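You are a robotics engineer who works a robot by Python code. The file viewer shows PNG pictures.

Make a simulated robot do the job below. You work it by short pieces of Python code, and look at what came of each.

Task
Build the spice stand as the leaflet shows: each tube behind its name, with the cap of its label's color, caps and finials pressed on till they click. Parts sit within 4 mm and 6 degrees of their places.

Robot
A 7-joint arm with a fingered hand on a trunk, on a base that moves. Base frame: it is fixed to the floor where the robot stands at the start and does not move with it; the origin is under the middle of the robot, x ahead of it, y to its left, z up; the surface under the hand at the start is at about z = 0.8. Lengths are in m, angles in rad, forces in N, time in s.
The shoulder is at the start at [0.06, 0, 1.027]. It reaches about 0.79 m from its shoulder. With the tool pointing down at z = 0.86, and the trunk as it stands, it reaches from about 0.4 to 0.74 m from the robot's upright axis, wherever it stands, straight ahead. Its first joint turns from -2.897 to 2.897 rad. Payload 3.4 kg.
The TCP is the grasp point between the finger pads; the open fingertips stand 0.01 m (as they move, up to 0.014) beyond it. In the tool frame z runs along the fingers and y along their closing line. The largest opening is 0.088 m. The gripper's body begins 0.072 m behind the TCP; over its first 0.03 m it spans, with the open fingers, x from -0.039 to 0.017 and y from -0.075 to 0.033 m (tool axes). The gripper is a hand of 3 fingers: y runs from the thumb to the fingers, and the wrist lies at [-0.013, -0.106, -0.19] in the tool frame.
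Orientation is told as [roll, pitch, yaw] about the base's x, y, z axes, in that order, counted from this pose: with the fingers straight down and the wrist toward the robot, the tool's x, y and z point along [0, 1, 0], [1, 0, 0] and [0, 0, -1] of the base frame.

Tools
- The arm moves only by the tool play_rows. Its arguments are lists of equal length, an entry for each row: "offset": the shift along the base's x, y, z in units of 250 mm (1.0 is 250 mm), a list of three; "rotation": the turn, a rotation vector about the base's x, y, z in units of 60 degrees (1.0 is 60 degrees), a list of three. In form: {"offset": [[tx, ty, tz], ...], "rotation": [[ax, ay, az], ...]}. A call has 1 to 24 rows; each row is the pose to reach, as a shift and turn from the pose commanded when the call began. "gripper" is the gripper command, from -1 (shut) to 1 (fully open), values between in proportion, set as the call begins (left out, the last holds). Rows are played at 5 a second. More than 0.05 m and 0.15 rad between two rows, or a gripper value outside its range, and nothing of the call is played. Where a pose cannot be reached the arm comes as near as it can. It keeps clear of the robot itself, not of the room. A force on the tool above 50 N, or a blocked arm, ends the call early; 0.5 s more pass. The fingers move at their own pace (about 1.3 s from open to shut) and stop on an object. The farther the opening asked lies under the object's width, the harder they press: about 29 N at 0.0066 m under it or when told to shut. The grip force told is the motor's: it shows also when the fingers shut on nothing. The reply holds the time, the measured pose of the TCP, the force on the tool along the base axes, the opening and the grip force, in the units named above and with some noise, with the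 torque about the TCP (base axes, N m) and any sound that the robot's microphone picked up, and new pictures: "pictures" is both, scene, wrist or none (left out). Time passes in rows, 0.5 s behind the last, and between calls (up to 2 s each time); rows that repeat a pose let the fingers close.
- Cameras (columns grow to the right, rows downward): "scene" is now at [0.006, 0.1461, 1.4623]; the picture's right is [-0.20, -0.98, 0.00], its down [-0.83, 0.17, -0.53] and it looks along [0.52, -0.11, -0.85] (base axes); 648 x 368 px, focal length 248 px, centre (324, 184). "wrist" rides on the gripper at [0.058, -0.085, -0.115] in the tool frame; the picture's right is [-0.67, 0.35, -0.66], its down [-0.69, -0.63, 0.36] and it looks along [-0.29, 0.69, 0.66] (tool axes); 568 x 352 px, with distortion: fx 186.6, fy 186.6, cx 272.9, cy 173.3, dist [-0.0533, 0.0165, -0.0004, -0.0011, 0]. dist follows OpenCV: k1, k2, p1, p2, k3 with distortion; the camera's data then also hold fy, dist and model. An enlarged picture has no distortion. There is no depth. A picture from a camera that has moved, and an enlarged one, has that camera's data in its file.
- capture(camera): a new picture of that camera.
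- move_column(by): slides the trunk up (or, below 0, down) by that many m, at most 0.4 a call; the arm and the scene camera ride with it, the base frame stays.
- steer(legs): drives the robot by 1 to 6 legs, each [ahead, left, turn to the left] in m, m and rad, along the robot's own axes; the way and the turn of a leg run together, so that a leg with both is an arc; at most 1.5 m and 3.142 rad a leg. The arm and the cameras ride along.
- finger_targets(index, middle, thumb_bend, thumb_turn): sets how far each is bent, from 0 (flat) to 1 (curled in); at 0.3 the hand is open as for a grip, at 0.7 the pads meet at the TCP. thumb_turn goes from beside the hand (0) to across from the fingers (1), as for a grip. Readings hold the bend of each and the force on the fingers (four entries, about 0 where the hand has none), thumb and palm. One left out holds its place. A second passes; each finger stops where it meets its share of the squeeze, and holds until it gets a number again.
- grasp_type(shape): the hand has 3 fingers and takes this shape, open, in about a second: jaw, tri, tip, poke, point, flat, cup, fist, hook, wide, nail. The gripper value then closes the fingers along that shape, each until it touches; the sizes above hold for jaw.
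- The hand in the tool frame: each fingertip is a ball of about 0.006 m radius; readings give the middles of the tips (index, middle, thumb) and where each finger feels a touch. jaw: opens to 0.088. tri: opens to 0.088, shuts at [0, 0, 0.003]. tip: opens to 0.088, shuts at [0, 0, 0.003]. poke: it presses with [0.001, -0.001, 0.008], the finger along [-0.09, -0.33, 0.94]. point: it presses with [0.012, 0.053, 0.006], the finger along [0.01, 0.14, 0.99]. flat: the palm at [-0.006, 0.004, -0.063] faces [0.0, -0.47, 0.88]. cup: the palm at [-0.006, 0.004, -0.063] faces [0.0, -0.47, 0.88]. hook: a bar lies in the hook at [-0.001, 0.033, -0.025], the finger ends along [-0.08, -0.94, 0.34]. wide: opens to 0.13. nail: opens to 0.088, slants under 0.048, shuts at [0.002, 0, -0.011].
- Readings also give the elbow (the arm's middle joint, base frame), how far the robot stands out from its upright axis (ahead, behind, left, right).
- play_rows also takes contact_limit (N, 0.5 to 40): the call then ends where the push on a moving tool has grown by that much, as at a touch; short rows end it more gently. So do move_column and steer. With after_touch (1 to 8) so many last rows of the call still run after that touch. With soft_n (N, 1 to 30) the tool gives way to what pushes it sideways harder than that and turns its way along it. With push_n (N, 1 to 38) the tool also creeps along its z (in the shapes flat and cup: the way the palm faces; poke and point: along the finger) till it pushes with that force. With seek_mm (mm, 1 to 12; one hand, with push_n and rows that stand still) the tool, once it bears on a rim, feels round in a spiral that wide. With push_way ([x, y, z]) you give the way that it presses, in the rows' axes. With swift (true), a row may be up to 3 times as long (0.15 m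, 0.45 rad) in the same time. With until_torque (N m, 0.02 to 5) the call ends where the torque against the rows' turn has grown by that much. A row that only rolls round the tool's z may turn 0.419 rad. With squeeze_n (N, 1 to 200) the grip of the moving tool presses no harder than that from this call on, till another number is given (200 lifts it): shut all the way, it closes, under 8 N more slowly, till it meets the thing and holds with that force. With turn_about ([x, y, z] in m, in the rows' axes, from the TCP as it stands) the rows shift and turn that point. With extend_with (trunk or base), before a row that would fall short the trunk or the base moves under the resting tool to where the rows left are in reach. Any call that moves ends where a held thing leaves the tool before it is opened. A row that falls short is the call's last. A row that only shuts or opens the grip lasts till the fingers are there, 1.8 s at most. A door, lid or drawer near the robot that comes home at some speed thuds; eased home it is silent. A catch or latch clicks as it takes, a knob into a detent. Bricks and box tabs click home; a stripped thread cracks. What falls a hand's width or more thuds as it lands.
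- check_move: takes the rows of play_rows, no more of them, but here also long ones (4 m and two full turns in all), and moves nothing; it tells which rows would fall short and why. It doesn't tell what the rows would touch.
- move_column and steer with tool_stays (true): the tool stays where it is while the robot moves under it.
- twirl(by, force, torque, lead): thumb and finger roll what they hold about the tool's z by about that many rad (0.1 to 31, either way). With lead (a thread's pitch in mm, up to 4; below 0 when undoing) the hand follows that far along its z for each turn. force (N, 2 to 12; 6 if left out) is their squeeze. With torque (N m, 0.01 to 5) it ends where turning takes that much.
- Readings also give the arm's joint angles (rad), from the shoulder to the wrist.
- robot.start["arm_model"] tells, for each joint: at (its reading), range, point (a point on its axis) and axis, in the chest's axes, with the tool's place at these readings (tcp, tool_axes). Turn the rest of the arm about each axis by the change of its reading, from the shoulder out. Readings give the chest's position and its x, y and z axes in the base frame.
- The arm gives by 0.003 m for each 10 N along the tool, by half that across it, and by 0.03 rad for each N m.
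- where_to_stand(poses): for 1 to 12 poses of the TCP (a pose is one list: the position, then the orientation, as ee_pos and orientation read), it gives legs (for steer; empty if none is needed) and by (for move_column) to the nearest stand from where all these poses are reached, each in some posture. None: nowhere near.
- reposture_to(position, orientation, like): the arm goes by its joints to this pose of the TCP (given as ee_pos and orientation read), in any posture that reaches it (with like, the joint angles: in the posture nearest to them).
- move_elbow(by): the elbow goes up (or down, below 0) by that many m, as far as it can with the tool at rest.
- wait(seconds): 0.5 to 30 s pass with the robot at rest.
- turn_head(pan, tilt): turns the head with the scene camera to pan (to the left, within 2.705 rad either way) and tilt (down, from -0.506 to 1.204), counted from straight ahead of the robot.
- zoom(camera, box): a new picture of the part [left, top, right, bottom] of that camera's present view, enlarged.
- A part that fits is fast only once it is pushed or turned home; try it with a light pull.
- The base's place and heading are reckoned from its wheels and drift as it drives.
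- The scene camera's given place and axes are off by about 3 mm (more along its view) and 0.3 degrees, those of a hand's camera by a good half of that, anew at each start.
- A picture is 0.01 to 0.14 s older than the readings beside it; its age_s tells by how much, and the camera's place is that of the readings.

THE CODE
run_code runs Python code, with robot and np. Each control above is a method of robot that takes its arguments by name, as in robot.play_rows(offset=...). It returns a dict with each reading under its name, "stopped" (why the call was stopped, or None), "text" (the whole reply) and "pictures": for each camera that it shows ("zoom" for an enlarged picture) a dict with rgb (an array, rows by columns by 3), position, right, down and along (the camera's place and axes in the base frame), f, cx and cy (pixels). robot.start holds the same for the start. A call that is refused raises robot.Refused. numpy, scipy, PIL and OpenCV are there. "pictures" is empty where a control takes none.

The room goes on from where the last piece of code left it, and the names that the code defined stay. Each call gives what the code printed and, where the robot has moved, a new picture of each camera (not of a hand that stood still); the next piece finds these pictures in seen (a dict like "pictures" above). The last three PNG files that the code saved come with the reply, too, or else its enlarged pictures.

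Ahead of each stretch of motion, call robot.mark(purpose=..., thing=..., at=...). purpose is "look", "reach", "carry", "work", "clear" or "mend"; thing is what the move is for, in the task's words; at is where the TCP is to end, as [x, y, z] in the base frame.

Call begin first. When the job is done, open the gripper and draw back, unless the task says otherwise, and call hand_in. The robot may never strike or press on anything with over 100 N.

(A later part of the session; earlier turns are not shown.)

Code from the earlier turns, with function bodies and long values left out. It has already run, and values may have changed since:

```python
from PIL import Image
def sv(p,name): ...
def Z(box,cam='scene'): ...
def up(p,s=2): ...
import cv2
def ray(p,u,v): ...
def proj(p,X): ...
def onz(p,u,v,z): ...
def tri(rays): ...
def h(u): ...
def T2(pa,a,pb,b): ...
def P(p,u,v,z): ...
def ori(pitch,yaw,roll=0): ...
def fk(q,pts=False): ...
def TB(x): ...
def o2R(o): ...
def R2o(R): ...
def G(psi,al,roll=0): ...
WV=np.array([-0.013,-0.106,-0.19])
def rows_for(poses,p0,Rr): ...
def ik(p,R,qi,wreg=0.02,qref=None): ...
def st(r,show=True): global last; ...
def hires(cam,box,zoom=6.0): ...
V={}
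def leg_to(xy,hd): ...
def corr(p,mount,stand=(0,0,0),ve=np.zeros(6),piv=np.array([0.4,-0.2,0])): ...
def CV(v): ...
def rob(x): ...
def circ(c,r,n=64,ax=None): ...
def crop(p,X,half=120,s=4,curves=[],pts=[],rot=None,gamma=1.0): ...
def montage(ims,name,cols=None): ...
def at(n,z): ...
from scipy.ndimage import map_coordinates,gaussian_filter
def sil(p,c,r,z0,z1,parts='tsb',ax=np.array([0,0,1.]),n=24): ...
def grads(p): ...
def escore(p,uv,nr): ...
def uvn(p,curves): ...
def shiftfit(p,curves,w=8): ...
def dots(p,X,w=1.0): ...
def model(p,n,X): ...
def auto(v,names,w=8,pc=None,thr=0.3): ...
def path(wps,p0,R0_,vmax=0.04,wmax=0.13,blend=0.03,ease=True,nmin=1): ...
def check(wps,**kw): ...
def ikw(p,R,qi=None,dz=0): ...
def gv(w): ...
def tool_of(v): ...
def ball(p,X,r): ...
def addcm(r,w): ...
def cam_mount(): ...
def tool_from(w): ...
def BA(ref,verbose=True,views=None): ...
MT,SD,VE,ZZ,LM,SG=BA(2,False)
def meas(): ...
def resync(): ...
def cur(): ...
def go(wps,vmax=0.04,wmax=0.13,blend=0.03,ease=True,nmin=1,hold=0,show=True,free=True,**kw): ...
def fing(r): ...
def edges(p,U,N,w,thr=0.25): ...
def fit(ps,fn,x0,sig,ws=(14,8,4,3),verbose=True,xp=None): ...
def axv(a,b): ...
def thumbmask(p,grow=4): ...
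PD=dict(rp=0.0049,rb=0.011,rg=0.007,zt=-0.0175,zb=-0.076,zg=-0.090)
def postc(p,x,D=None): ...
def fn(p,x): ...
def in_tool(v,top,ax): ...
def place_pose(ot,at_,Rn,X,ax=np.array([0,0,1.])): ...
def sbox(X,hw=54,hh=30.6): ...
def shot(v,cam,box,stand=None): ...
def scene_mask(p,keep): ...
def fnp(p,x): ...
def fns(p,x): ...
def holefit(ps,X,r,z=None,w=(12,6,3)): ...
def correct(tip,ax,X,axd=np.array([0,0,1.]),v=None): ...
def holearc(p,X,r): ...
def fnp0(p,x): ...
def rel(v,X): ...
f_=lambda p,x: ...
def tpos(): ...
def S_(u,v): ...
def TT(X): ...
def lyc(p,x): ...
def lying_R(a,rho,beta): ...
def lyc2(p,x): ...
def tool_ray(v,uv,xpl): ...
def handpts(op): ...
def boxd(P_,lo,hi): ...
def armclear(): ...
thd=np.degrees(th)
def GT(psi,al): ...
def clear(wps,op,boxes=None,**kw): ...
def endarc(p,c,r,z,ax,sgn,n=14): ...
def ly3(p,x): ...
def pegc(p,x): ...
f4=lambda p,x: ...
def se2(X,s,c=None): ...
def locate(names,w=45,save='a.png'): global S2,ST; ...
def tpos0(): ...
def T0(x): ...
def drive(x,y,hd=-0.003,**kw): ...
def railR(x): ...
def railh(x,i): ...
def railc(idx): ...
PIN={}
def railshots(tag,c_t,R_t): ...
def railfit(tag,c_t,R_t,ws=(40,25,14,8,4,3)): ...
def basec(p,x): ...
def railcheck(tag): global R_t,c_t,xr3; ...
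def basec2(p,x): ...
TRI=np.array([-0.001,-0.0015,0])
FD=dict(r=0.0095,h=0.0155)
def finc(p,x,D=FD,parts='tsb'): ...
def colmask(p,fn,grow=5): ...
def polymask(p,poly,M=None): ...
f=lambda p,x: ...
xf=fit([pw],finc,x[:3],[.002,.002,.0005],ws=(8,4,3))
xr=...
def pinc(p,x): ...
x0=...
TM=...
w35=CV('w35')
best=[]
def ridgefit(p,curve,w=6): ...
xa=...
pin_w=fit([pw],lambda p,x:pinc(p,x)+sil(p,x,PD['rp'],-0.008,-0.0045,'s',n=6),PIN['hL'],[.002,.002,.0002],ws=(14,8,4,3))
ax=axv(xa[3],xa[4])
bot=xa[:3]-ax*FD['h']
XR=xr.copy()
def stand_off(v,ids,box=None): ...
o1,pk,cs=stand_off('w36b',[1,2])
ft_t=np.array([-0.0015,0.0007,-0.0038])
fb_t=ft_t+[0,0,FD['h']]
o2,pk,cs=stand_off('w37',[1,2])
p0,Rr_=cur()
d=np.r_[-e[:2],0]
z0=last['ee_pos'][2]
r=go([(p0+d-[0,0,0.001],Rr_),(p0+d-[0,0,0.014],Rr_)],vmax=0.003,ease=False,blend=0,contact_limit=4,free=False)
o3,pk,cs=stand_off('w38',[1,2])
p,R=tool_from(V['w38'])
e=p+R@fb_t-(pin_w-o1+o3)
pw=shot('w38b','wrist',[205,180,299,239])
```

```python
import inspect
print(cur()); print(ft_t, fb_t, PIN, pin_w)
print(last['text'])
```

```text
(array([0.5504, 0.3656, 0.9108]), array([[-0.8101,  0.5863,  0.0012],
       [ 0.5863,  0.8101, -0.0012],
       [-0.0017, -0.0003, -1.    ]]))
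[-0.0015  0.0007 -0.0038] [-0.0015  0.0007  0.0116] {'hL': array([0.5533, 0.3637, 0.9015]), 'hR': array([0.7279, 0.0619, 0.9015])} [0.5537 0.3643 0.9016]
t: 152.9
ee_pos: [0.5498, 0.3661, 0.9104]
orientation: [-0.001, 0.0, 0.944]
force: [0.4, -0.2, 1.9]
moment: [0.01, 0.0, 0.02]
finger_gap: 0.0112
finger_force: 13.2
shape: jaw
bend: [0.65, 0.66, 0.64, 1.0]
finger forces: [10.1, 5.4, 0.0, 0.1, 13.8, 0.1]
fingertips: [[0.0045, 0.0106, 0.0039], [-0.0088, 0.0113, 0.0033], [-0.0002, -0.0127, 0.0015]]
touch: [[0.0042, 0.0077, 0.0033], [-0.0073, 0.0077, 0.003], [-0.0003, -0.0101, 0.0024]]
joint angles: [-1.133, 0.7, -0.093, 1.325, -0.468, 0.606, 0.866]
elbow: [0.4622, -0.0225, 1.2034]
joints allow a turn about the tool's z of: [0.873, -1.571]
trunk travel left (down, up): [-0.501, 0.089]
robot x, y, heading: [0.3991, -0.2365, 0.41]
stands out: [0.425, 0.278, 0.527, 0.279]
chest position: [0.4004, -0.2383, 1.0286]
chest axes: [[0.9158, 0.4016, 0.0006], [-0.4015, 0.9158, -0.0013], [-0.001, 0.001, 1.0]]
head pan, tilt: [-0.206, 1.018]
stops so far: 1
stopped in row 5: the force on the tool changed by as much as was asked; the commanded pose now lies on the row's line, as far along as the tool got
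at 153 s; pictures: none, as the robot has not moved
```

```python
pw=robot.capture(camera='wrist')['pictures']['wrist']
uv=proj(dict(pw,cam='wrist'),np.array([0.5533,0.3637,0.9015])) if False else None
print(list(V.keys())[-10:])
print([ (k,V[k].get('box')) for k in list(V.keys())[-4:]])
Image.fromarray(pw['rgb']).resize((1136,704)).save('a.png')
```

```text
['w34R', 's35', 'w35', 'w36', 's36', 'w36b', 'w37', 'w37b', 'w38', 'w38b']
[('w37', None), ('w37b', None), ('w38', None), ('w38b', None)]
at 153 s; pictures: a.png
```

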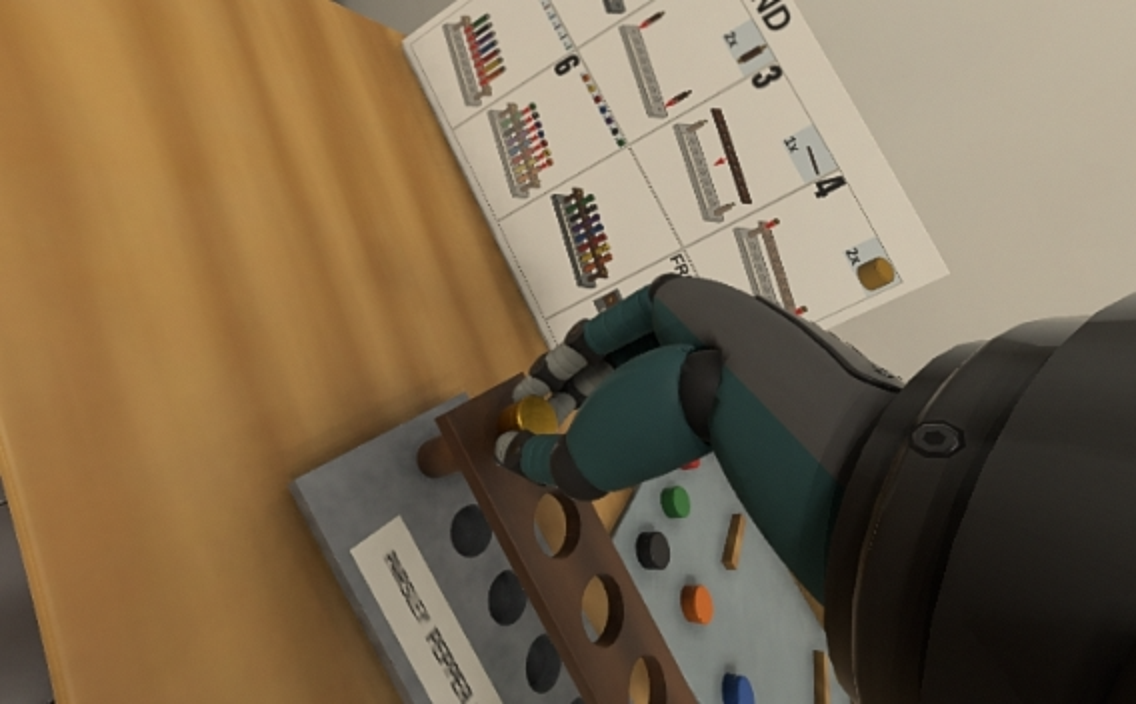

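```python
pw=shot('w39','wrist',[215,178,309,236])
ps_=shot('s39','scene',sbox(PIN['hL']))
X=PIN['hL']+[0,0,0.003]
montage([crop(pw,X,(130,110),2.5,rot='up',gamma=0.7),crop(ps_,X,(110,93),3,rot='up',gamma=0.7)],'a.png')
```

```text
at 153 s; pictures: a.png
```

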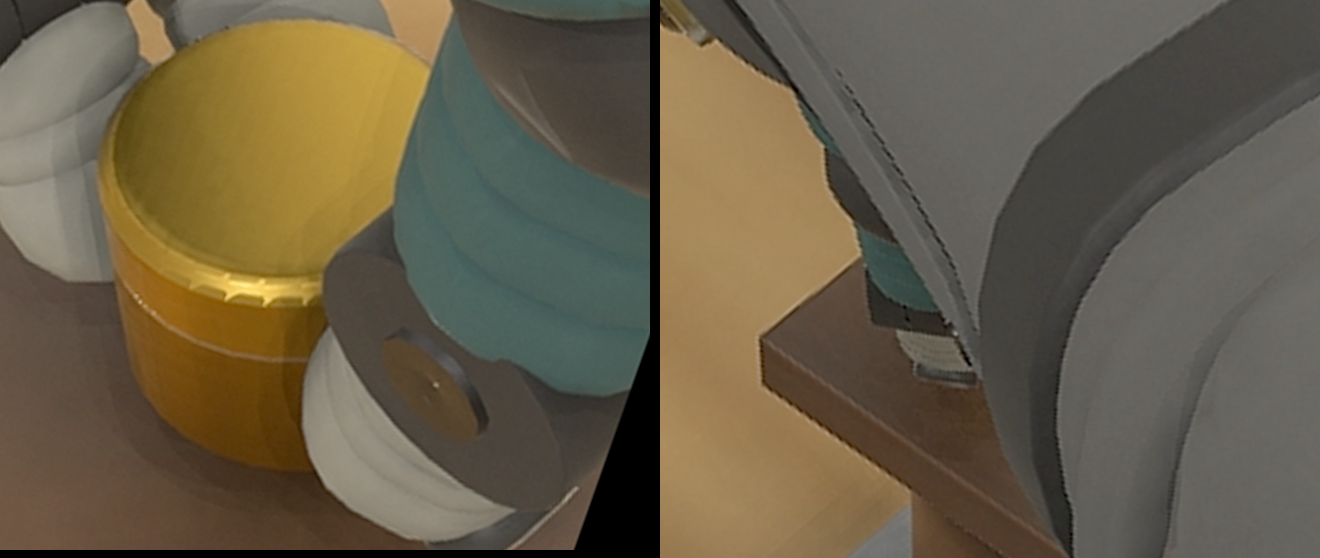

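```python
p,R=cur()
robot.mark(purpose='work',thing='finial 1',at=[0.5514,0.3658,0.905])
r=go([(p+[0.0011,0.0002,0],R)],nmin=2,hold=7,push_n=15)
fing(r)
pw=shot('w40','wrist',[215,178,309,236])
montage([crop(pw,X,(130,110),2.5,rot='up',gamma=0.7)],'a.png')
```

```text
t: 155.1 | stopped: None | ee_pos: [0.5514, 0.3654, 0.9014] | orientation: [0.002, -0.005, 0.944] | force: [1.5, -0.5, 14.5] | moment: [0.05, 0.07, 0.01] | finger_gap: 0.0107 | finger_force: 14.2 | finger forces: [17.5, 5.4, 0.0, 0.1, 18.3, 0.1] | joint angles: [-1.134, 0.717, -0.101, 1.33, -0.475, 0.578, 0.881] | chest position: [0.4004, -0.2392, 1.0278] | robot x, y, heading: [0.3991, -0.2365, 0.41]
   >> mean force: [0.44, -0.22, 9.74] / touch: [[0.0054, 0.0091, 0.006], [-0.0066, 0.0084, 0.0025], [0.0005, -0.0116, 0.0044]] / joints allow a turn about the tool's z of: [0.873, -1.571] / heard: snap / stops so far: 1
   meas-cmd mm [-0.4 -0.4 -9.2] deg [0.37 0.11 0.01]
   tips [[0.0044, 0.0103, 0.0039], [-0.0088, 0.0113, 0.0033], [-0.0005, -0.0141, 0.0033]] bend [0.66, 0.66, 0.64, 1.0]
at 155 s; pictures: scene, wrist, a.png
```

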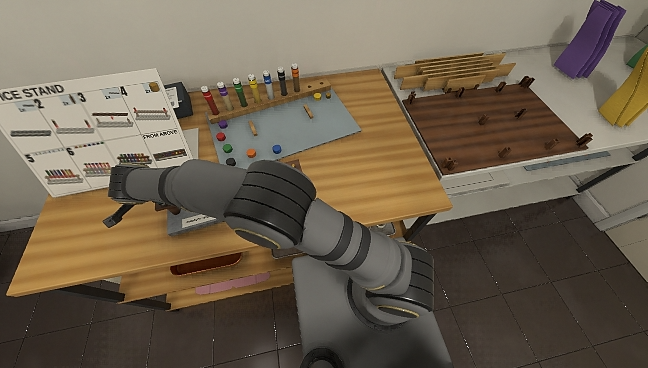

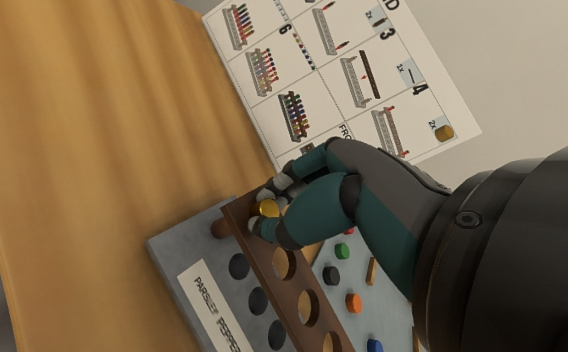

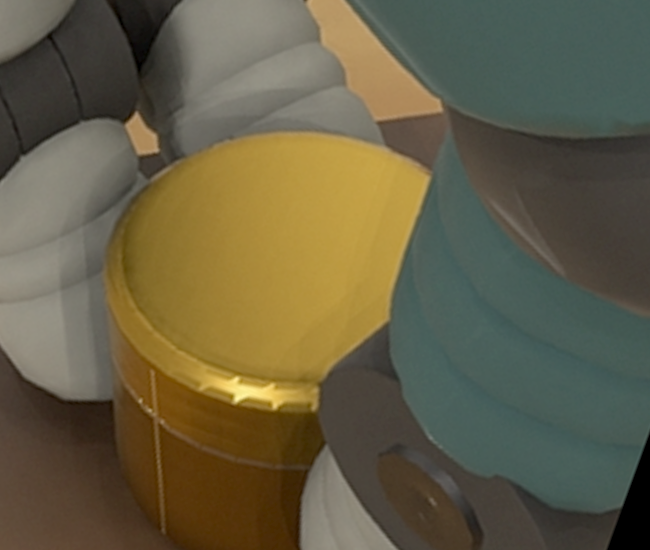

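```python
p,R=cur()
robot.mark(purpose='work',thing='finial 1',at=list(p+[0,0,0.004]))
r=go([(p+[0,0,0.0062],R)],nmin=3,hold=2,free=False)
fing(r)
```

```text
t: 156.1 | stopped: None | ee_pos: [0.5503, 0.3655, 0.9024] | orientation: [0.0, 0.0, 0.945] | force: [-0.5, 2.4, 3.0] | moment: [0.06, -0.02, -0.01] | finger_gap: 0.0107 | finger_force: 14.1 | finger forces: [12.1, 5.3, 0.0, 0.1, 13.7, 0.0] | joint angles: [-1.134, 0.71, -0.099, 1.335, -0.473, 0.583, 0.876] | chest position: [0.3998, -0.2377, 1.0274] | robot x, y, heading: [0.3991, -0.2365, 0.41]
   >> mean force: [-0.11, 0.81, 2.96] / touch: [[0.0048, 0.009, 0.0048], [-0.0069, 0.0075, 0.0033], [0.0, -0.01, 0.002]] / joints allow a turn about the tool's z of: [0.873, -1.571] / stops so far: 1
   meas-cmd mm [-0.2 -0.5 -5. ] deg [-0.31 -0.03  0.01]
   tips [[0.005, 0.0107, 0.0037], [-0.0088, 0.0113, 0.0033], [-0.0005, -0.0141, 0.0033]] bend [0.65, 0.66, 0.64, 1.0]
at 156 s; pictures: scene, wrist
```

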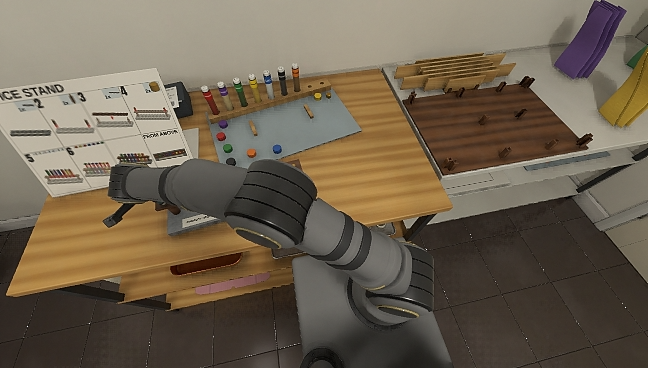

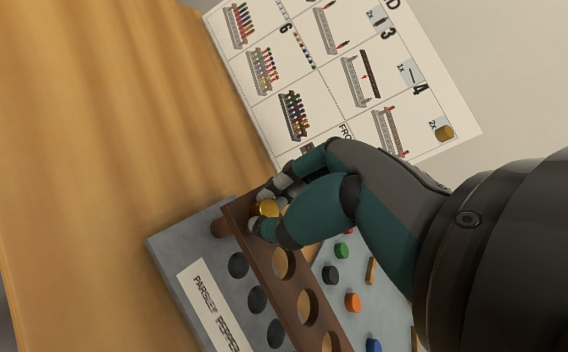

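```python
p,R=cur()
r=go([(p+[0,0,0.003],R)],nmin=2,hold=2,free=False)
fing(r)
pw=shot('w41','wrist',[215,182,309,240])
montage([crop(pw,X,(130,130),2.5,rot='up',gamma=0.7)],'a.png')
```

```text
t: 157.0 | stopped: None | ee_pos: [0.5508, 0.365, 0.9036] | orientation: [-0.002, 0.002, 0.945] | force: [0.2, -0.2, -1.1] | moment: [0.01, 0.04, 0.0] | finger_gap: 0.0107 | finger_force: 9.9 | finger forces: [8.1, 2.9, 0.0, 0.0, 9.6, 0.0] | joint angles: [-1.134, 0.712, -0.098, 1.33, -0.471, 0.59, 0.874] | chest position: [0.4, -0.2376, 1.0275] | robot x, y, heading: [0.3991, -0.2365, 0.41]
   >> mean force: [-0.34, 0.28, -1.12] / touch: [[0.0027, 0.0077, 0.0024], [-0.0064, 0.0064, 0.0022], [0.0015, -0.0098, 0.0022]] / joints allow a turn about the tool's z of: [0.873, -1.571] / stops so far: 1
   meas-cmd mm [-0.6 -0.6 -7.3] deg [-0.49 -0.08 -0.03]
   tips [[0.005, 0.0107, 0.0037], [-0.0088, 0.0113, 0.0033], [0.0007, -0.0144, 0.0031]] bend [0.65, 0.66, 0.64, 1.0]
at 157 s; pictures: scene, wrist, a.png
```

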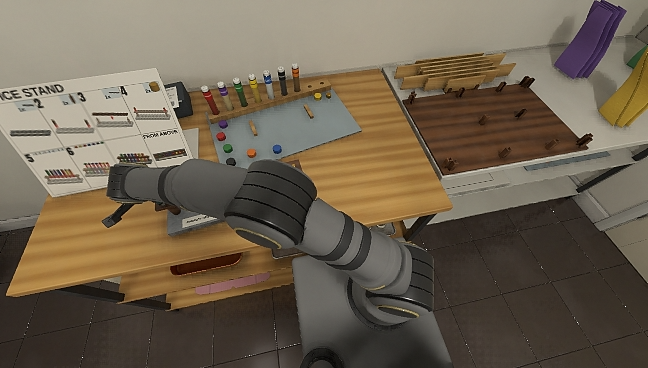

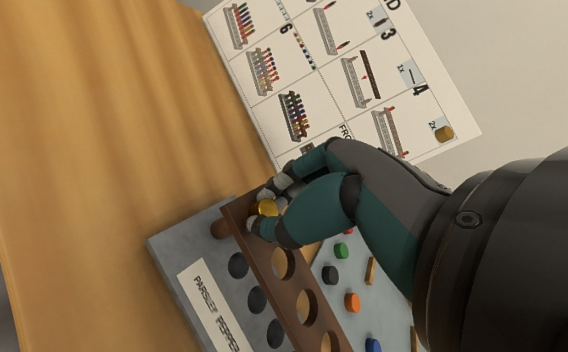

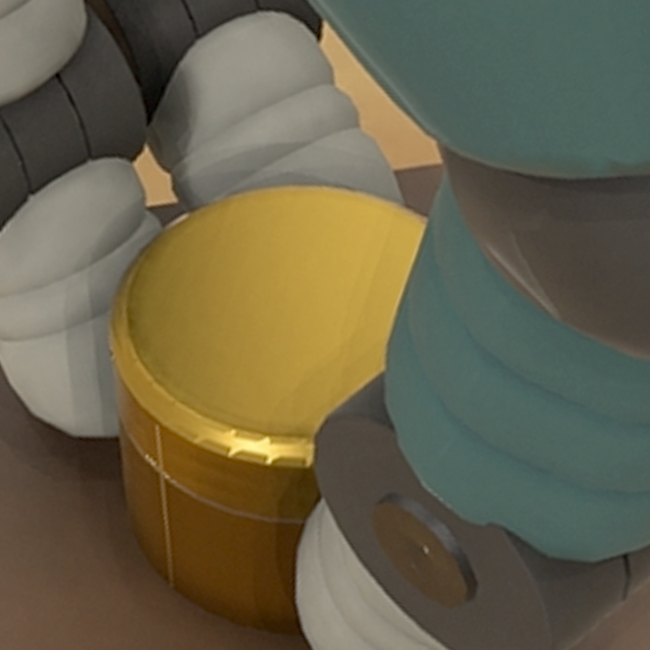

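```python
resync()
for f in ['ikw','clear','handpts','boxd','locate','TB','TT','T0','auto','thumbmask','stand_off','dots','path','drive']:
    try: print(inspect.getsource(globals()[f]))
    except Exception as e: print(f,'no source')
print({k:np.round(v,4) for k,v in LM.items()}); print(TRI,FD,PD,WV)
ps_=shot('s41','scene',sbox(LM['fin2']))
montage([crop(ps_,LM['fin2'],(200,150),3,gamma=0.8,pts=[LM['fin2'],LM['yellow']])],'a.png')
```

```text
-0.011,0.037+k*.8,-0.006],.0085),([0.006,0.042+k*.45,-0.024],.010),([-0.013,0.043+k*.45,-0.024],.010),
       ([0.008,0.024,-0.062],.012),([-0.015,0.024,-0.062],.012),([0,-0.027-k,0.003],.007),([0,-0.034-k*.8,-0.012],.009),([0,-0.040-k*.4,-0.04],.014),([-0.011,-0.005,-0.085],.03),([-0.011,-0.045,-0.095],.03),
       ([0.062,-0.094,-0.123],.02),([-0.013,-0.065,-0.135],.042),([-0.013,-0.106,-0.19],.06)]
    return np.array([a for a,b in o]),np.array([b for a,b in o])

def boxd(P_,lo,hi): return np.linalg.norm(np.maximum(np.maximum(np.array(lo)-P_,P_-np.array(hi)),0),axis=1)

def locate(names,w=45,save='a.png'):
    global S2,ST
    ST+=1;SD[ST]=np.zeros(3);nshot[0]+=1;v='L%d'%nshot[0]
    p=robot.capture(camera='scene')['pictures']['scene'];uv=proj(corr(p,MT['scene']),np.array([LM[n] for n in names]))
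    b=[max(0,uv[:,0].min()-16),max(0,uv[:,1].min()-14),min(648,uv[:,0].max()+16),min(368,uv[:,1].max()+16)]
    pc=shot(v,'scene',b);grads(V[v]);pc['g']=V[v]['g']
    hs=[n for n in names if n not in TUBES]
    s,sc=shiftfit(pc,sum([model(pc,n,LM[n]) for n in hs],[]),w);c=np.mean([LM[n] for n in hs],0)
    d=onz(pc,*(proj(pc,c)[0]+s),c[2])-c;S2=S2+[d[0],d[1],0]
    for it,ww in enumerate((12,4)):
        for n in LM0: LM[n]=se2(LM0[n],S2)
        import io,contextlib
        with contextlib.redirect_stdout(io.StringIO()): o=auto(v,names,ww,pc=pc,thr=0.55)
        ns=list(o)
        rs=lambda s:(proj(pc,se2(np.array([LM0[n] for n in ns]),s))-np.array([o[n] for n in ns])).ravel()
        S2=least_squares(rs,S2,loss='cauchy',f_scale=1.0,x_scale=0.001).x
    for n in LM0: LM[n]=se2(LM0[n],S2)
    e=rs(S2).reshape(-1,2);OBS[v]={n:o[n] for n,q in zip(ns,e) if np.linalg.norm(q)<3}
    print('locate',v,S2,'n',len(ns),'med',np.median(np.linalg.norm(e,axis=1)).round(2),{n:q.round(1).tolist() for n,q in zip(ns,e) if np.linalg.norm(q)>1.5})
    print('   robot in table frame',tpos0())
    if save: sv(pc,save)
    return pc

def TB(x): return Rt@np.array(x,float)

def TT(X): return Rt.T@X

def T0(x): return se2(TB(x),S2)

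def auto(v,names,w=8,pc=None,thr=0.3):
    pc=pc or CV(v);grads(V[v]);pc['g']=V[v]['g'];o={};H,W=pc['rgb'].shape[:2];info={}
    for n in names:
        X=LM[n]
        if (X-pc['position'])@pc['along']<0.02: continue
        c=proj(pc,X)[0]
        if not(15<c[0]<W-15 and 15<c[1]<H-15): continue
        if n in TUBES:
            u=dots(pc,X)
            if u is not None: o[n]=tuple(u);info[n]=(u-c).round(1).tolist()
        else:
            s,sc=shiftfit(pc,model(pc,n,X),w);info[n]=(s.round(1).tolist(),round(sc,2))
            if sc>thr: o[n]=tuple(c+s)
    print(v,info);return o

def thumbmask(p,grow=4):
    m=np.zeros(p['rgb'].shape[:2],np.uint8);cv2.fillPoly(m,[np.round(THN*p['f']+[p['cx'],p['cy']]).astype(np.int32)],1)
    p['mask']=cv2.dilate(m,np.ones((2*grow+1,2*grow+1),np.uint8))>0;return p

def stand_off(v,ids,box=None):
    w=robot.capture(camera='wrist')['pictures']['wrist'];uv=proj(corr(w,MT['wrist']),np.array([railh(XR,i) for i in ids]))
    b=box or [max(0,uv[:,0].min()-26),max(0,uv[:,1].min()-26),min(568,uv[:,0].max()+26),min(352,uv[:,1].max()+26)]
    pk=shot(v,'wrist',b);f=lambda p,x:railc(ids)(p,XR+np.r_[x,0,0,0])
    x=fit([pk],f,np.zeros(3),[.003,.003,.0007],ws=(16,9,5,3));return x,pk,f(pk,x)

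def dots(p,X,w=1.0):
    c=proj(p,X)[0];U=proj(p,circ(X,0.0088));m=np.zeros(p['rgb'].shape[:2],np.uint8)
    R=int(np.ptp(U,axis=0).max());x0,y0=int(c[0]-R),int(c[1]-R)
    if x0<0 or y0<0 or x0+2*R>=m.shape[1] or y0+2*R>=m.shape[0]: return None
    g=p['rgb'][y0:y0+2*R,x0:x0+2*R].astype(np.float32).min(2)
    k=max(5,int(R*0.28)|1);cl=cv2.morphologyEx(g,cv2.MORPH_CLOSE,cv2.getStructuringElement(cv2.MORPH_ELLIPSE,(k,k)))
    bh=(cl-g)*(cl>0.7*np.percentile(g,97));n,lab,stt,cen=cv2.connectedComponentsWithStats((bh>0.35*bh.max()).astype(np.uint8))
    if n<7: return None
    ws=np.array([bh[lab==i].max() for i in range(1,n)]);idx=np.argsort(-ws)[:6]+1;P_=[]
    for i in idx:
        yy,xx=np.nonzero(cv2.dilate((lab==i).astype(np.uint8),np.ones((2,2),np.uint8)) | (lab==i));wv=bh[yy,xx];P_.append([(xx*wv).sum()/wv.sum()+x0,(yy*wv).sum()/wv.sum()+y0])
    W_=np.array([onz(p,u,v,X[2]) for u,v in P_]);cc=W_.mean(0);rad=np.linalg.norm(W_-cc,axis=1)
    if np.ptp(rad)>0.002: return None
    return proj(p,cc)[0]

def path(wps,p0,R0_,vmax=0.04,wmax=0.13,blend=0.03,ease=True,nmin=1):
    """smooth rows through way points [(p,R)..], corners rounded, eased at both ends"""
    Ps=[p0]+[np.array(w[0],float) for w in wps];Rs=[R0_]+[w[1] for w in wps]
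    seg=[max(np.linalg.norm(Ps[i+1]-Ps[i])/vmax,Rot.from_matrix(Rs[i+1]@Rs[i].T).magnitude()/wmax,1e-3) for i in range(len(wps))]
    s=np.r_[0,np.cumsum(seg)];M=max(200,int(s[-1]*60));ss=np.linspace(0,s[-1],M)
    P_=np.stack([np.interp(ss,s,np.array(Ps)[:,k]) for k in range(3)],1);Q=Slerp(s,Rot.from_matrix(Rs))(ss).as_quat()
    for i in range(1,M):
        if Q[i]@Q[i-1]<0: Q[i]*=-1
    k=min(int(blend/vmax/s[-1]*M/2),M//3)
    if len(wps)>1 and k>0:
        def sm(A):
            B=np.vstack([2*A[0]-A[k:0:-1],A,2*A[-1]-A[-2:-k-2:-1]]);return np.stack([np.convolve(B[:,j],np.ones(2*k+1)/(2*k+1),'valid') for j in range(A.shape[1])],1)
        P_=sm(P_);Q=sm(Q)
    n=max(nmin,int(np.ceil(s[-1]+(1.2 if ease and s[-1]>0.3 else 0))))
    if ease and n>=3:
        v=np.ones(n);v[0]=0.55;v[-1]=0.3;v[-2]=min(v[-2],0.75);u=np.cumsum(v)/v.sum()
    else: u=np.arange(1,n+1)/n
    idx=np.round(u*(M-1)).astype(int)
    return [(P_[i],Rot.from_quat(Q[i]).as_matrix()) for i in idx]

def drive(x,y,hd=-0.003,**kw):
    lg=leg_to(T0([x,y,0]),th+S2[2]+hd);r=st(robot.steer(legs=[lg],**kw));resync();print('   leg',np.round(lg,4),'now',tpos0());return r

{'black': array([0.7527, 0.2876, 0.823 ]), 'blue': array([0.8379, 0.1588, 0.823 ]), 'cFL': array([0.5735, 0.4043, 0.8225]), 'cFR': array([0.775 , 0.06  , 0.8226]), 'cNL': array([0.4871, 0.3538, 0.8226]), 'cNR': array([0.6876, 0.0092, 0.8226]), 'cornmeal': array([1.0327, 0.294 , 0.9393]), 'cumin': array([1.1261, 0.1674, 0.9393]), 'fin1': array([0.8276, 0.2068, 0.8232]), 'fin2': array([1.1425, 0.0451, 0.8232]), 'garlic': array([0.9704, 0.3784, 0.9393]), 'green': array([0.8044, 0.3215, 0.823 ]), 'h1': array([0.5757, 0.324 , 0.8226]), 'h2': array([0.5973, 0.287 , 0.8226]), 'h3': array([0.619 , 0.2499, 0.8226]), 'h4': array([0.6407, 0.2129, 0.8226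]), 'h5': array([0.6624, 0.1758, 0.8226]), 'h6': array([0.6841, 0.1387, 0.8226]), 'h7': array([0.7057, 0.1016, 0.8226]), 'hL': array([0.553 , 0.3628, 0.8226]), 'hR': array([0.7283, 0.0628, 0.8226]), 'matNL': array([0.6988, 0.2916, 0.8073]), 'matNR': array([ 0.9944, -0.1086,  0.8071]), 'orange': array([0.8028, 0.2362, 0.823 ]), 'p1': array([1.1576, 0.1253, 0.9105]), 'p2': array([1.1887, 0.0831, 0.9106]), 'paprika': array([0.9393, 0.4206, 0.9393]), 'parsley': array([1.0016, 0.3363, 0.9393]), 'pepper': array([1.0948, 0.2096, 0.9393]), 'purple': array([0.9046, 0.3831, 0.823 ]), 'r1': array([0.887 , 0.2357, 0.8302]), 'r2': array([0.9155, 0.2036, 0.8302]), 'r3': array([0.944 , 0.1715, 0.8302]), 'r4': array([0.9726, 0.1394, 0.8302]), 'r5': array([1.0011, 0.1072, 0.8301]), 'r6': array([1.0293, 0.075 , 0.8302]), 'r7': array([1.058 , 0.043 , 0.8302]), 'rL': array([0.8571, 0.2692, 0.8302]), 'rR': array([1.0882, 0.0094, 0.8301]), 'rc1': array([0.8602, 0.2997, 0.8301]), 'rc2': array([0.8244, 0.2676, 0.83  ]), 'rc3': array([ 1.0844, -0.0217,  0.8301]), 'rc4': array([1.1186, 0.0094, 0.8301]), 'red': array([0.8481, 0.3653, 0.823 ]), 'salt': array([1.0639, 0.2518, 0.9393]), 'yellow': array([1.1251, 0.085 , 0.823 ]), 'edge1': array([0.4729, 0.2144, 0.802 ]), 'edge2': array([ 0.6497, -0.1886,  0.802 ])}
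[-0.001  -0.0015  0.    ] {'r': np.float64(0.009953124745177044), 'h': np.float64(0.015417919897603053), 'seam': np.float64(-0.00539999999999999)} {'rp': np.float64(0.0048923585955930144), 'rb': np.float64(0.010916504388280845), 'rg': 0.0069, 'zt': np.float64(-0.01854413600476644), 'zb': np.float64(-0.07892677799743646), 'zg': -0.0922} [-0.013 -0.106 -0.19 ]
at 157 s; pictures: a.png
```

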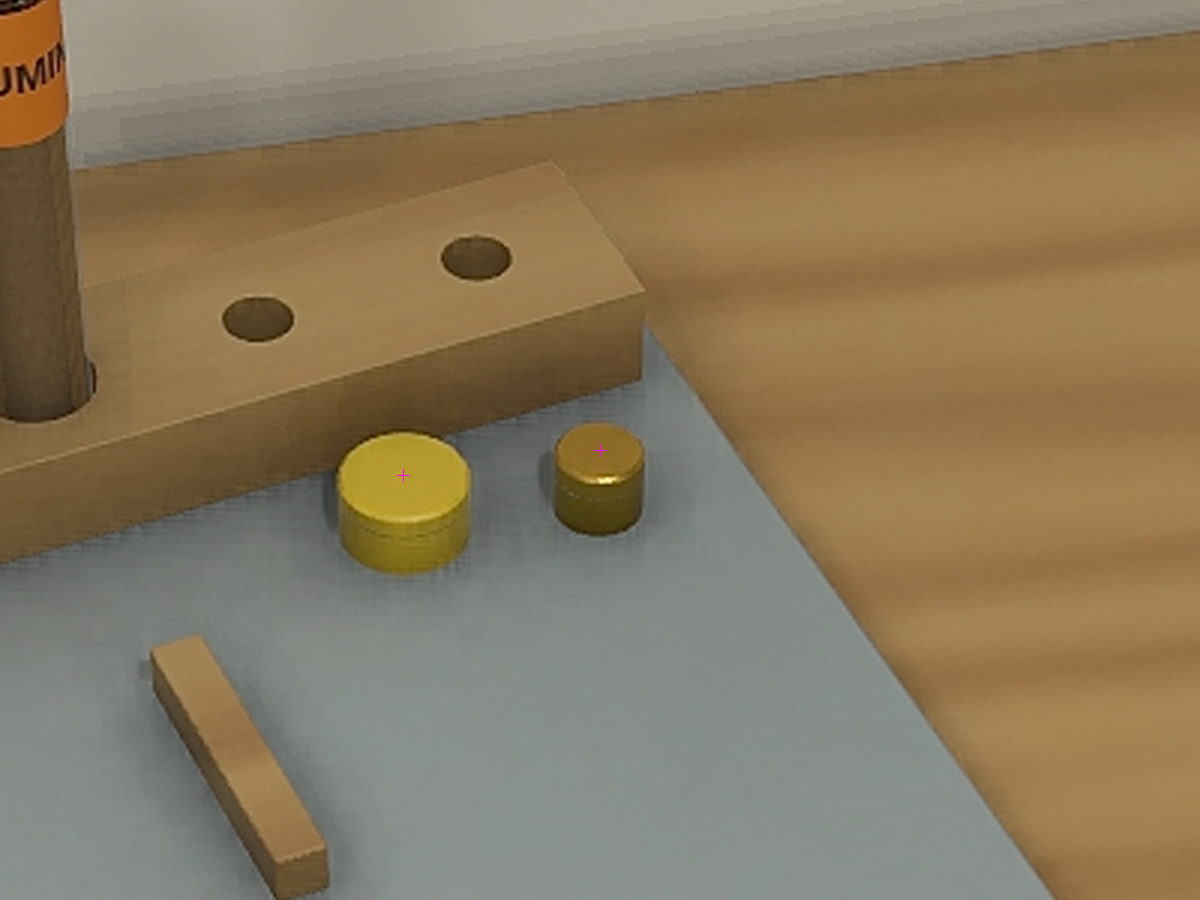

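```python
Mi=cv2.invertAffineTransform(crop.M)
def cp(u,v,z,p=None): 
    q=Mi@np.array([u,v,1.]);return onz(p or ps_,q[0],q[1],z)
def tab(X):  # current base -> table
    a=T0([0,0,0]);ex=T0([1,0,0])-a;ey=T0([0,1,0])-a;d=np.array(X)-a;return np.array([d@ex,d@ey,X[2]])
for n,(u,v,z) in dict(rFRb=(641,378,0.807),rFRt=(643,291,0.832),rBRt=(552,161,0.832),rFLb=(0,560,0.807),s1=(200,635,0.817),s2=(327,848,0.817)).items(): print(n,tab(cp(u,v,z)))
print('fin2',tab(LM['fin2']),'yellow',tab(LM['yellow']),'pinR',tab(PIN['hR']))
x=fit([ps_],lambda p,x:finc(p,np.r_[x,0.8226]),LM['fin2'][:2],[.003,.003],ws=(12,8,5));F2=np.r_[x,0.8226];print(F2,F2-LM['fin2'])
sh=np.array(last['chest position'])+0.0607*np.array(last['chest axes'][0]);print('shoulder',sh,tab(sh))
def reach(p,R,sh=None):
    if sh is None: sh=np.array(last['chest position'])+0.0607*np.array(last['chest axes'][0])
    return np.linalg.norm(p+R@WV-sh)
def GR(psi,al,ro): return G(psi+thd,al,ro)
for al,ro in [(35,0),(40,0),(45,0),(30,8),(26,10),(30,-8),(26,-10),(20,-14),(25,-14),(0,-20)]:
    b=min((reach(F2-[0,0,0.006],GR(psi,al,ro)),psi) for psi in range(0,100,2));R_=GR(b[1],al,ro)
    print(al,ro,np.round(b,3),'up in tool',(R_.T@[0,0,1]).round(2))
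```

```text
rFRb [ 1.1008 -0.4469  0.807 ]
rFRt [ 1.098  -0.4459  0.832 ]
rBRt [ 1.1465 -0.4357  0.832 ]
rFLb [ 1.0685 -0.296   0.807 ]
s1 [ 1.0249 -0.3334  0.817 ]
s2 [ 0.9569 -0.3482  0.817 ]
fin2 [ 1.0588 -0.4278  0.8232] yellow [ 1.0592 -0.3842  0.823 ] pinR [ 0.6871 -0.2433  0.9015]
   fit n [60] inl 60 med 0.41 sig [0.0005 0.0003]
[1.1435 0.0453 0.8226] [ 0.001   0.0003 -0.0006]
shoulder [ 0.4556 -0.2132  1.0275] [ 0.3263 -0.3833  1.0275]
35 0 [ 0.579 38.   ] up in tool [ 0.57  0.   -0.82]
40 0 [ 0.57 36.  ] up in tool [ 0.64  0.   -0.77]
45 0 [ 0.563 32.   ] up in tool [ 0.71  0.   -0.71]
30 8 [ 0.599 32.   ] up in tool [ 0.5  -0.12 -0.86]
26 10 [ 0.611 32.   ] up in tool [ 0.44 -0.16 -0.89]
30 -8 [ 0.575 50.   ] up in tool [ 0.5   0.12 -0.86]
26 -10 [ 0.577 54.   ] up in tool [ 0.44  0.16 -0.89]
20 -14 [ 0.576 62.   ] up in tool [ 0.34  0.23 -0.91]
25 -14 [ 0.571 58.   ] up in tool [ 0.42  0.22 -0.88]
0 -20 [ 0.574 82.   ] up in tool [ 0.    0.34 -0.94]
at 157 s; pictures: none, as the robot has not moved
```

```python
p,R=cur()
robot.mark(purpose='clear',thing='finial 1',at=list(p+[0,0,0.04]))
r=go([cur()],gripper=gv(0.036),free=False)
fing(r)
pw=shot('w42','wrist',[215,182,309,240])
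x=fit([thumbmask(pw)] if False else [pw],lambda p,x:finc(p,x,parts='tlb'),PIN['hL']+[0,0,0.007],[.003,.003,.003],ws=(25,14,8,4));print(x,x-PIN['hL'])
montage([crop(pw,PIN['hL'],(150,130),2.5,rot='up',gamma=0.7,curves=finc(pw,x))],'a.png')
RF2=GR(58,24,-15);print((RF2.T@[0,0,1]).round(3),reach(F2-[0,0,0.004],RF2))
p,R=cur()
wps=[(p+[0,0,0.035],R),(T0([0.72,0.0,0.975]),GR(100,8,-5)),(T0([0.97,-0.34,0.93]),GR(65,22,-13)),(F2+[0,0,0.03],RF2),(F2-[0,0,0.004],RF2)]
r=check(wps);print(r['text'])
```

```text
t: 158.6 | stopped: None | ee_pos: [0.5509, 0.3655, 0.9029] | orientation: [-0.002, 0.002, 0.945] | force: [-0.3, 0.1, -0.8] | moment: [0.02, 0.04, -0.02] | finger_gap: 0.0324 | finger_force: 0.1 | finger forces: [0.0, 0.1, 0.0, 0.0, 0.0, 0.0] | joint angles: [-1.134, 0.712, -0.098, 1.328, -0.471, 0.592, 0.873] | chest position: [0.3999, -0.2377, 1.0275] | robot x, y, heading: [0.3991, -0.2365, 0.41]
   >> mean force: [0.17, 0.05, -0.37] / joints allow a turn about the tool's z of: [0.873, -1.571] / stops so far: 1
   meas-cmd mm [0.3 0.3 0. ] deg [ 0.07 -0.    0.03]
   tips [[0.0043, 0.0245, 0.0038], [-0.0083, 0.0244, 0.0042], [-0.0004, -0.0248, 0.0027]] bend [0.53, 0.53, 0.55, 1.0]
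   fit n [50] inl 36 med 0.58 sig [0.0006 0.0002 0.0007]
[0.5519 0.3642 0.9078] [-0.0014  0.0006  0.0063]
[ 0.407  0.236 -0.882] 0.5704206941430724
21 rows: every row is in reach
every row is in reach
fingertips at the last pose, as now bent (base frame): [[1.168, 0.046, 0.823], [1.166, 0.033, 0.818], [1.121, 0.052, 0.811]]
at 159 s; pictures: scene, wrist, a.png
```

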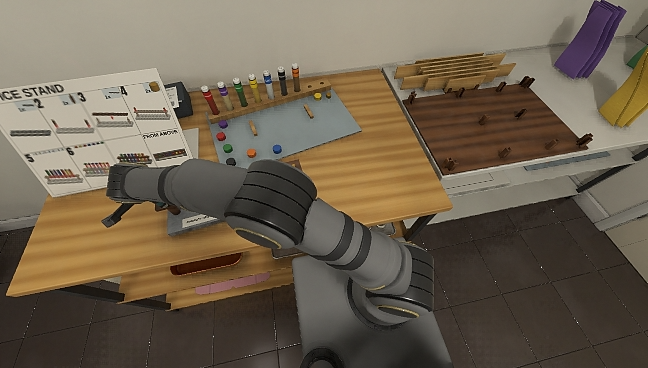

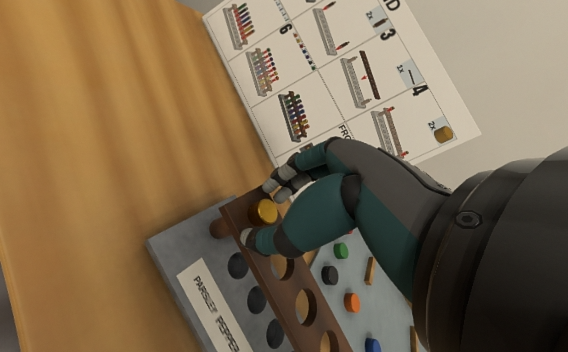

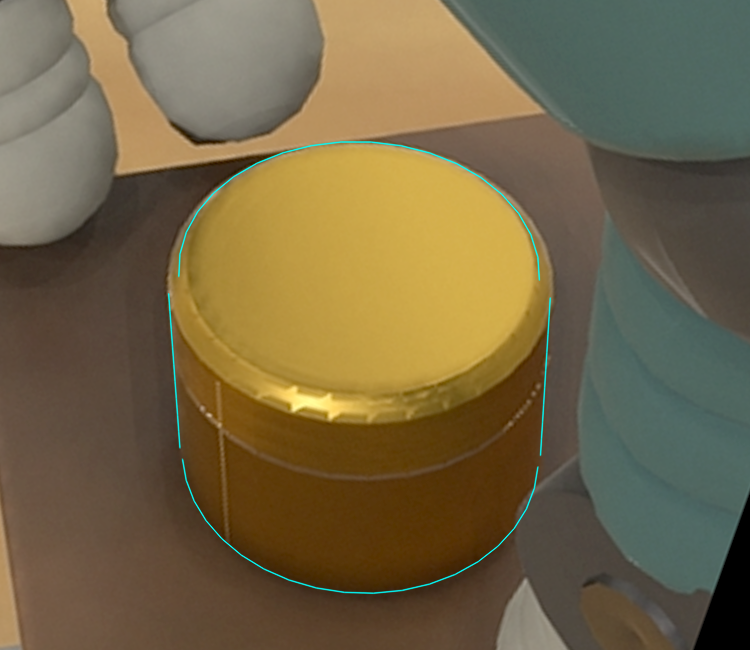

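```python
b=min((reach(F2-[0,0,0.003],GR(psi,27,-13)),psi) for psi in range(30,80,1));print(b)
RF2=GR(56,27,-13);print((RF2.T@[0,0,1]).round(3),reach(F2-[0,0,0.003],RF2))
p,R=cur()
wps=[(p+[0,0,0.035],R),(T0([0.72,0.0,0.97]),GR(100,8,-5)),(T0([0.97,-0.34,0.925]),GR(64,24,-12)),(F2+[0,0,0.05],RF2),(F2+[0,0,0.022],RF2)]
r=check(wps)
if 'every row' in r['text']:
    robot.mark(purpose='reach',thing='finial 2',at=list(F2+[0,0,0.022]))
    r=go(wps,gripper=gv(0.031));fing(r)
    w=robot.capture(camera='wrist')['pictures']['wrist'];c=proj(corr(w,MT['wrist']),F2)[0]
    pw=shot('w43','wrist',[c[0]-47,c[1]-29,c[0]+47,c[1]+29])
    montage([crop(pw,F2,(170,130),2.5,rot='up',gamma=0.8,curves=finc(pw,F2))],'a.png')
```

```text
(np.float64(0.5705198845153615), 56)
[ 0.454  0.2   -0.868] 0.5705198845153615
21 rows: every row is in reach
t: 163.8 | stopped: None | ee_pos: [1.1424, 0.0462, 0.8447] | orientation: [0.483, -0.204, -0.271] | force: [-0.1, -0.2, -1.1] | moment: [0.0, 0.02, 0.03] | finger_gap: 0.0291 | finger_force: 0.0 | finger forces: [0.1, 0.0, 0.1, 0.1, 0.0, 0.0] | joint angles: [0.01, 1.33, -0.127, 0.595, -0.25, 0.279, 1.028] | chest position: [0.4016, -0.2385, 1.0281] | robot x, y, heading: [0.3991, -0.2365, 0.41]
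   >> joints allow a turn about the tool's z of: [0.175, -0.349] / stops so far: 1
   meas-cmd mm [-1.5 -0.1  0.6] deg [ 0.11 -0.11  0.26]
   tips [[0.0041, 0.0213, 0.005], [-0.0096, 0.0207, 0.0028], [0.0001, -0.0221, 0.0031]] bend [0.56, 0.56, 0.57, 1.0]
at 164 s; pictures: scene, wrist, a.png
```

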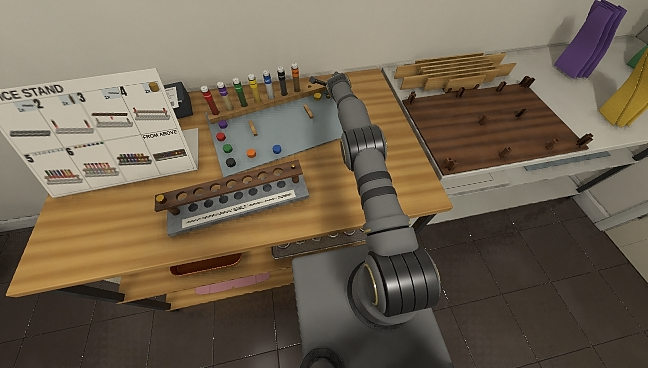

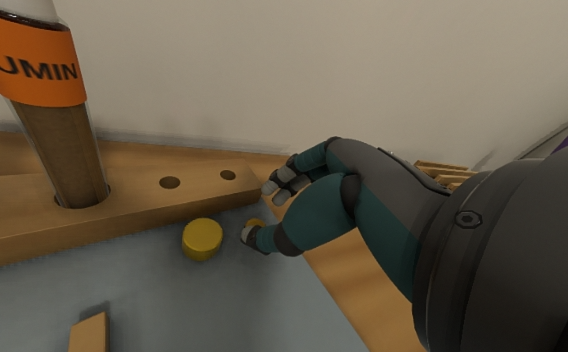

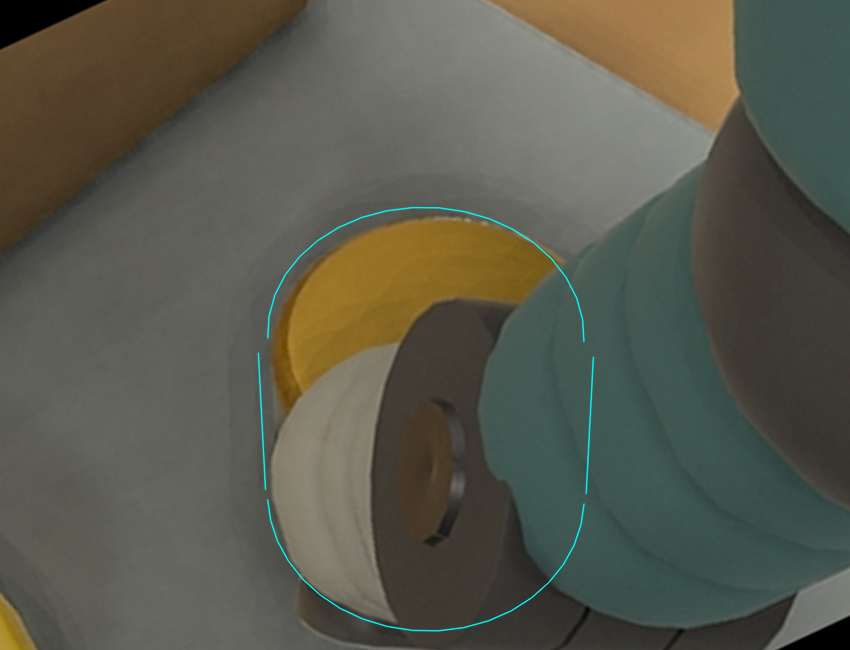

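```python
f=lambda p,x:[c[:13] if 0 else c for c in sil(p,np.r_[x,0.8226],FD['r']-0.0005,0,-0.0005,'t',n=24)]
cs=f(pw,F2[:2])[0];U=proj(pw,cs)@crop.M[:,:2].T+crop.M[:,2];keep=(U[:,0]<545);print(keep.astype(int))
f2=lambda p,x:[f(p,x)[0][keep]]
x=fit([pw],f2,F2[:2],[.003,.003],ws=(12,8,4));F2w=np.r_[x,0.8226];print(F2w-F2)
im1=crop(pw,F2,(120,100),2.5,rot='up',gamma=0.8,curves=f2(pw,x))
c=proj(corr(w,MT['wrist']),LM['yellow'])[0]
pk=shot('w43y','wrist',[c[0]-47,c[1]-29,c[0]+47,c[1]+29])
fy=lambda p,x:finc(p,np.r_[x[:2],0.8072+x[3]],D=dict(r=x[2],h=x[3]))
xy=fit([pk],fy,np.r_[LM['yellow'][:2],0.014,0.015],[.003,.003,.002,.003],ws=(20,12,8,4));print(xy,xy[:2]-LM['yellow'][:2])
im2=crop(pk,LM['yellow']-[0,0,0.007],(170,150),2,rot='up',gamma=0.8,curves=fy(pk,xy))
montage([im1,im2],'a.png')
print(tool_from(V['w43'])[0],cur()[0])
```

```text
[0 0 0 0 0 0 1 1 1 1 1 1 1 1 1 1 1 1 1 1 1 1 1 1]
   fit n [18] inl 15 med 0.41 sig [0.0002 0.0002]
[-0.001  -0.0006  0.    ]
   fit n [57] inl 47 med 0.25 sig [0.0002 0.0001 0.0001 0.0004]
[1.1252 0.0848 0.0147 0.0153] [ 0.0001 -0.0003]
[1.1416 0.0444 0.8457] [1.1428 0.0453 0.8449]
at 164 s; pictures: a.png
```

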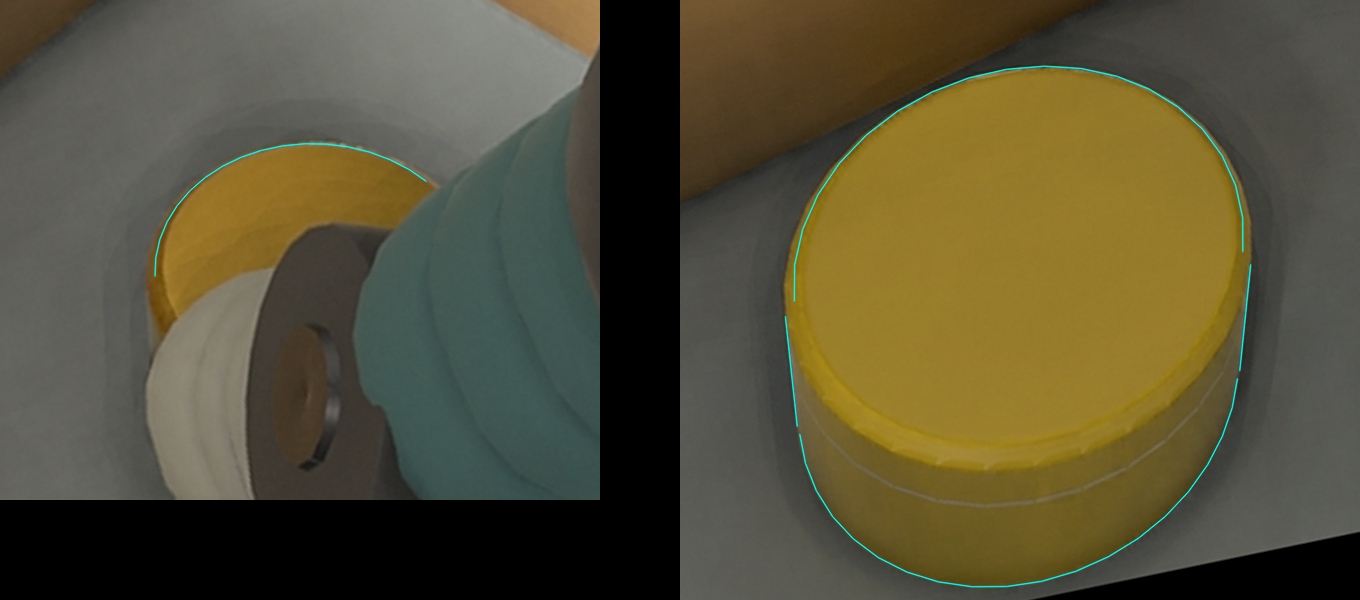

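```python
CD=dict(r=0.0147,h=0.0153)
Xf=rel('w43',F2w);ct=np.array([-0.0008,-0.0005,0.003])
pg=Xf-RF2@ct;pg[2]=0.8185;print(pg,cur()[0],reach(pg,RF2))
robot.mark(purpose='reach',thing='finial 2',at=list(pg))
r=go([(pg+[0,0,0.017],RF2),(pg,RF2)],vmax=0.005,blend=0.003,contact_limit=2.0);fing(r)
pw=shot('w44','wrist',[215,176,309,234])
montage([crop(pw,F2w-[0,0,0.003],(190,150),2.3,rot='up',gamma=0.8,curves=finc(pw,F2w))],'a.png')
```

```text
[1.1434 0.045  0.8185] [1.1428 0.0453 0.8449] 0.5691573971878
t: 165.8 | stopped: stopped in row 7: the force on the tool changed by as much as was asked; the commanded pose now lies on the row's line, as far along as the tool got | ee_pos: [1.1438, 0.0453, 0.8238] | orientation: [0.483, -0.203, -0.278] | force: [1.3, 0.2, -0.5] | moment: [0.01, -0.01, 0.01] | finger_gap: 0.0298 | finger_force: 0.0 | finger forces: [0.1, 0.1, 0.0, 0.0, 0.0, 0.0] | joint angles: [0.009, 1.426, -0.147, 0.487, -0.244, 0.297, 1.051] | chest position: [0.4016, -0.2385, 1.0281] | robot x, y, heading: [0.3991, -0.2365, 0.41]
   >> joints allow a turn about the tool's z of: [0.0, -0.349] / stops so far: 1 / stopped in row 7: the force on the tool changed by as much as was asked; the commanded pose now lies on the row's line, as far along as the tool got
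   meas-cmd mm [0.8 1.1 4.9] deg [ 0.03 -0.08 -0.2 ]
   tips [[0.0041, 0.0213, 0.005], [-0.0096, 0.0207, 0.0028], [0.0003, -0.0217, 0.0035]] bend [0.56, 0.56, 0.56, 1.0]
at 166 s; pictures: scene, wrist, a.png
```

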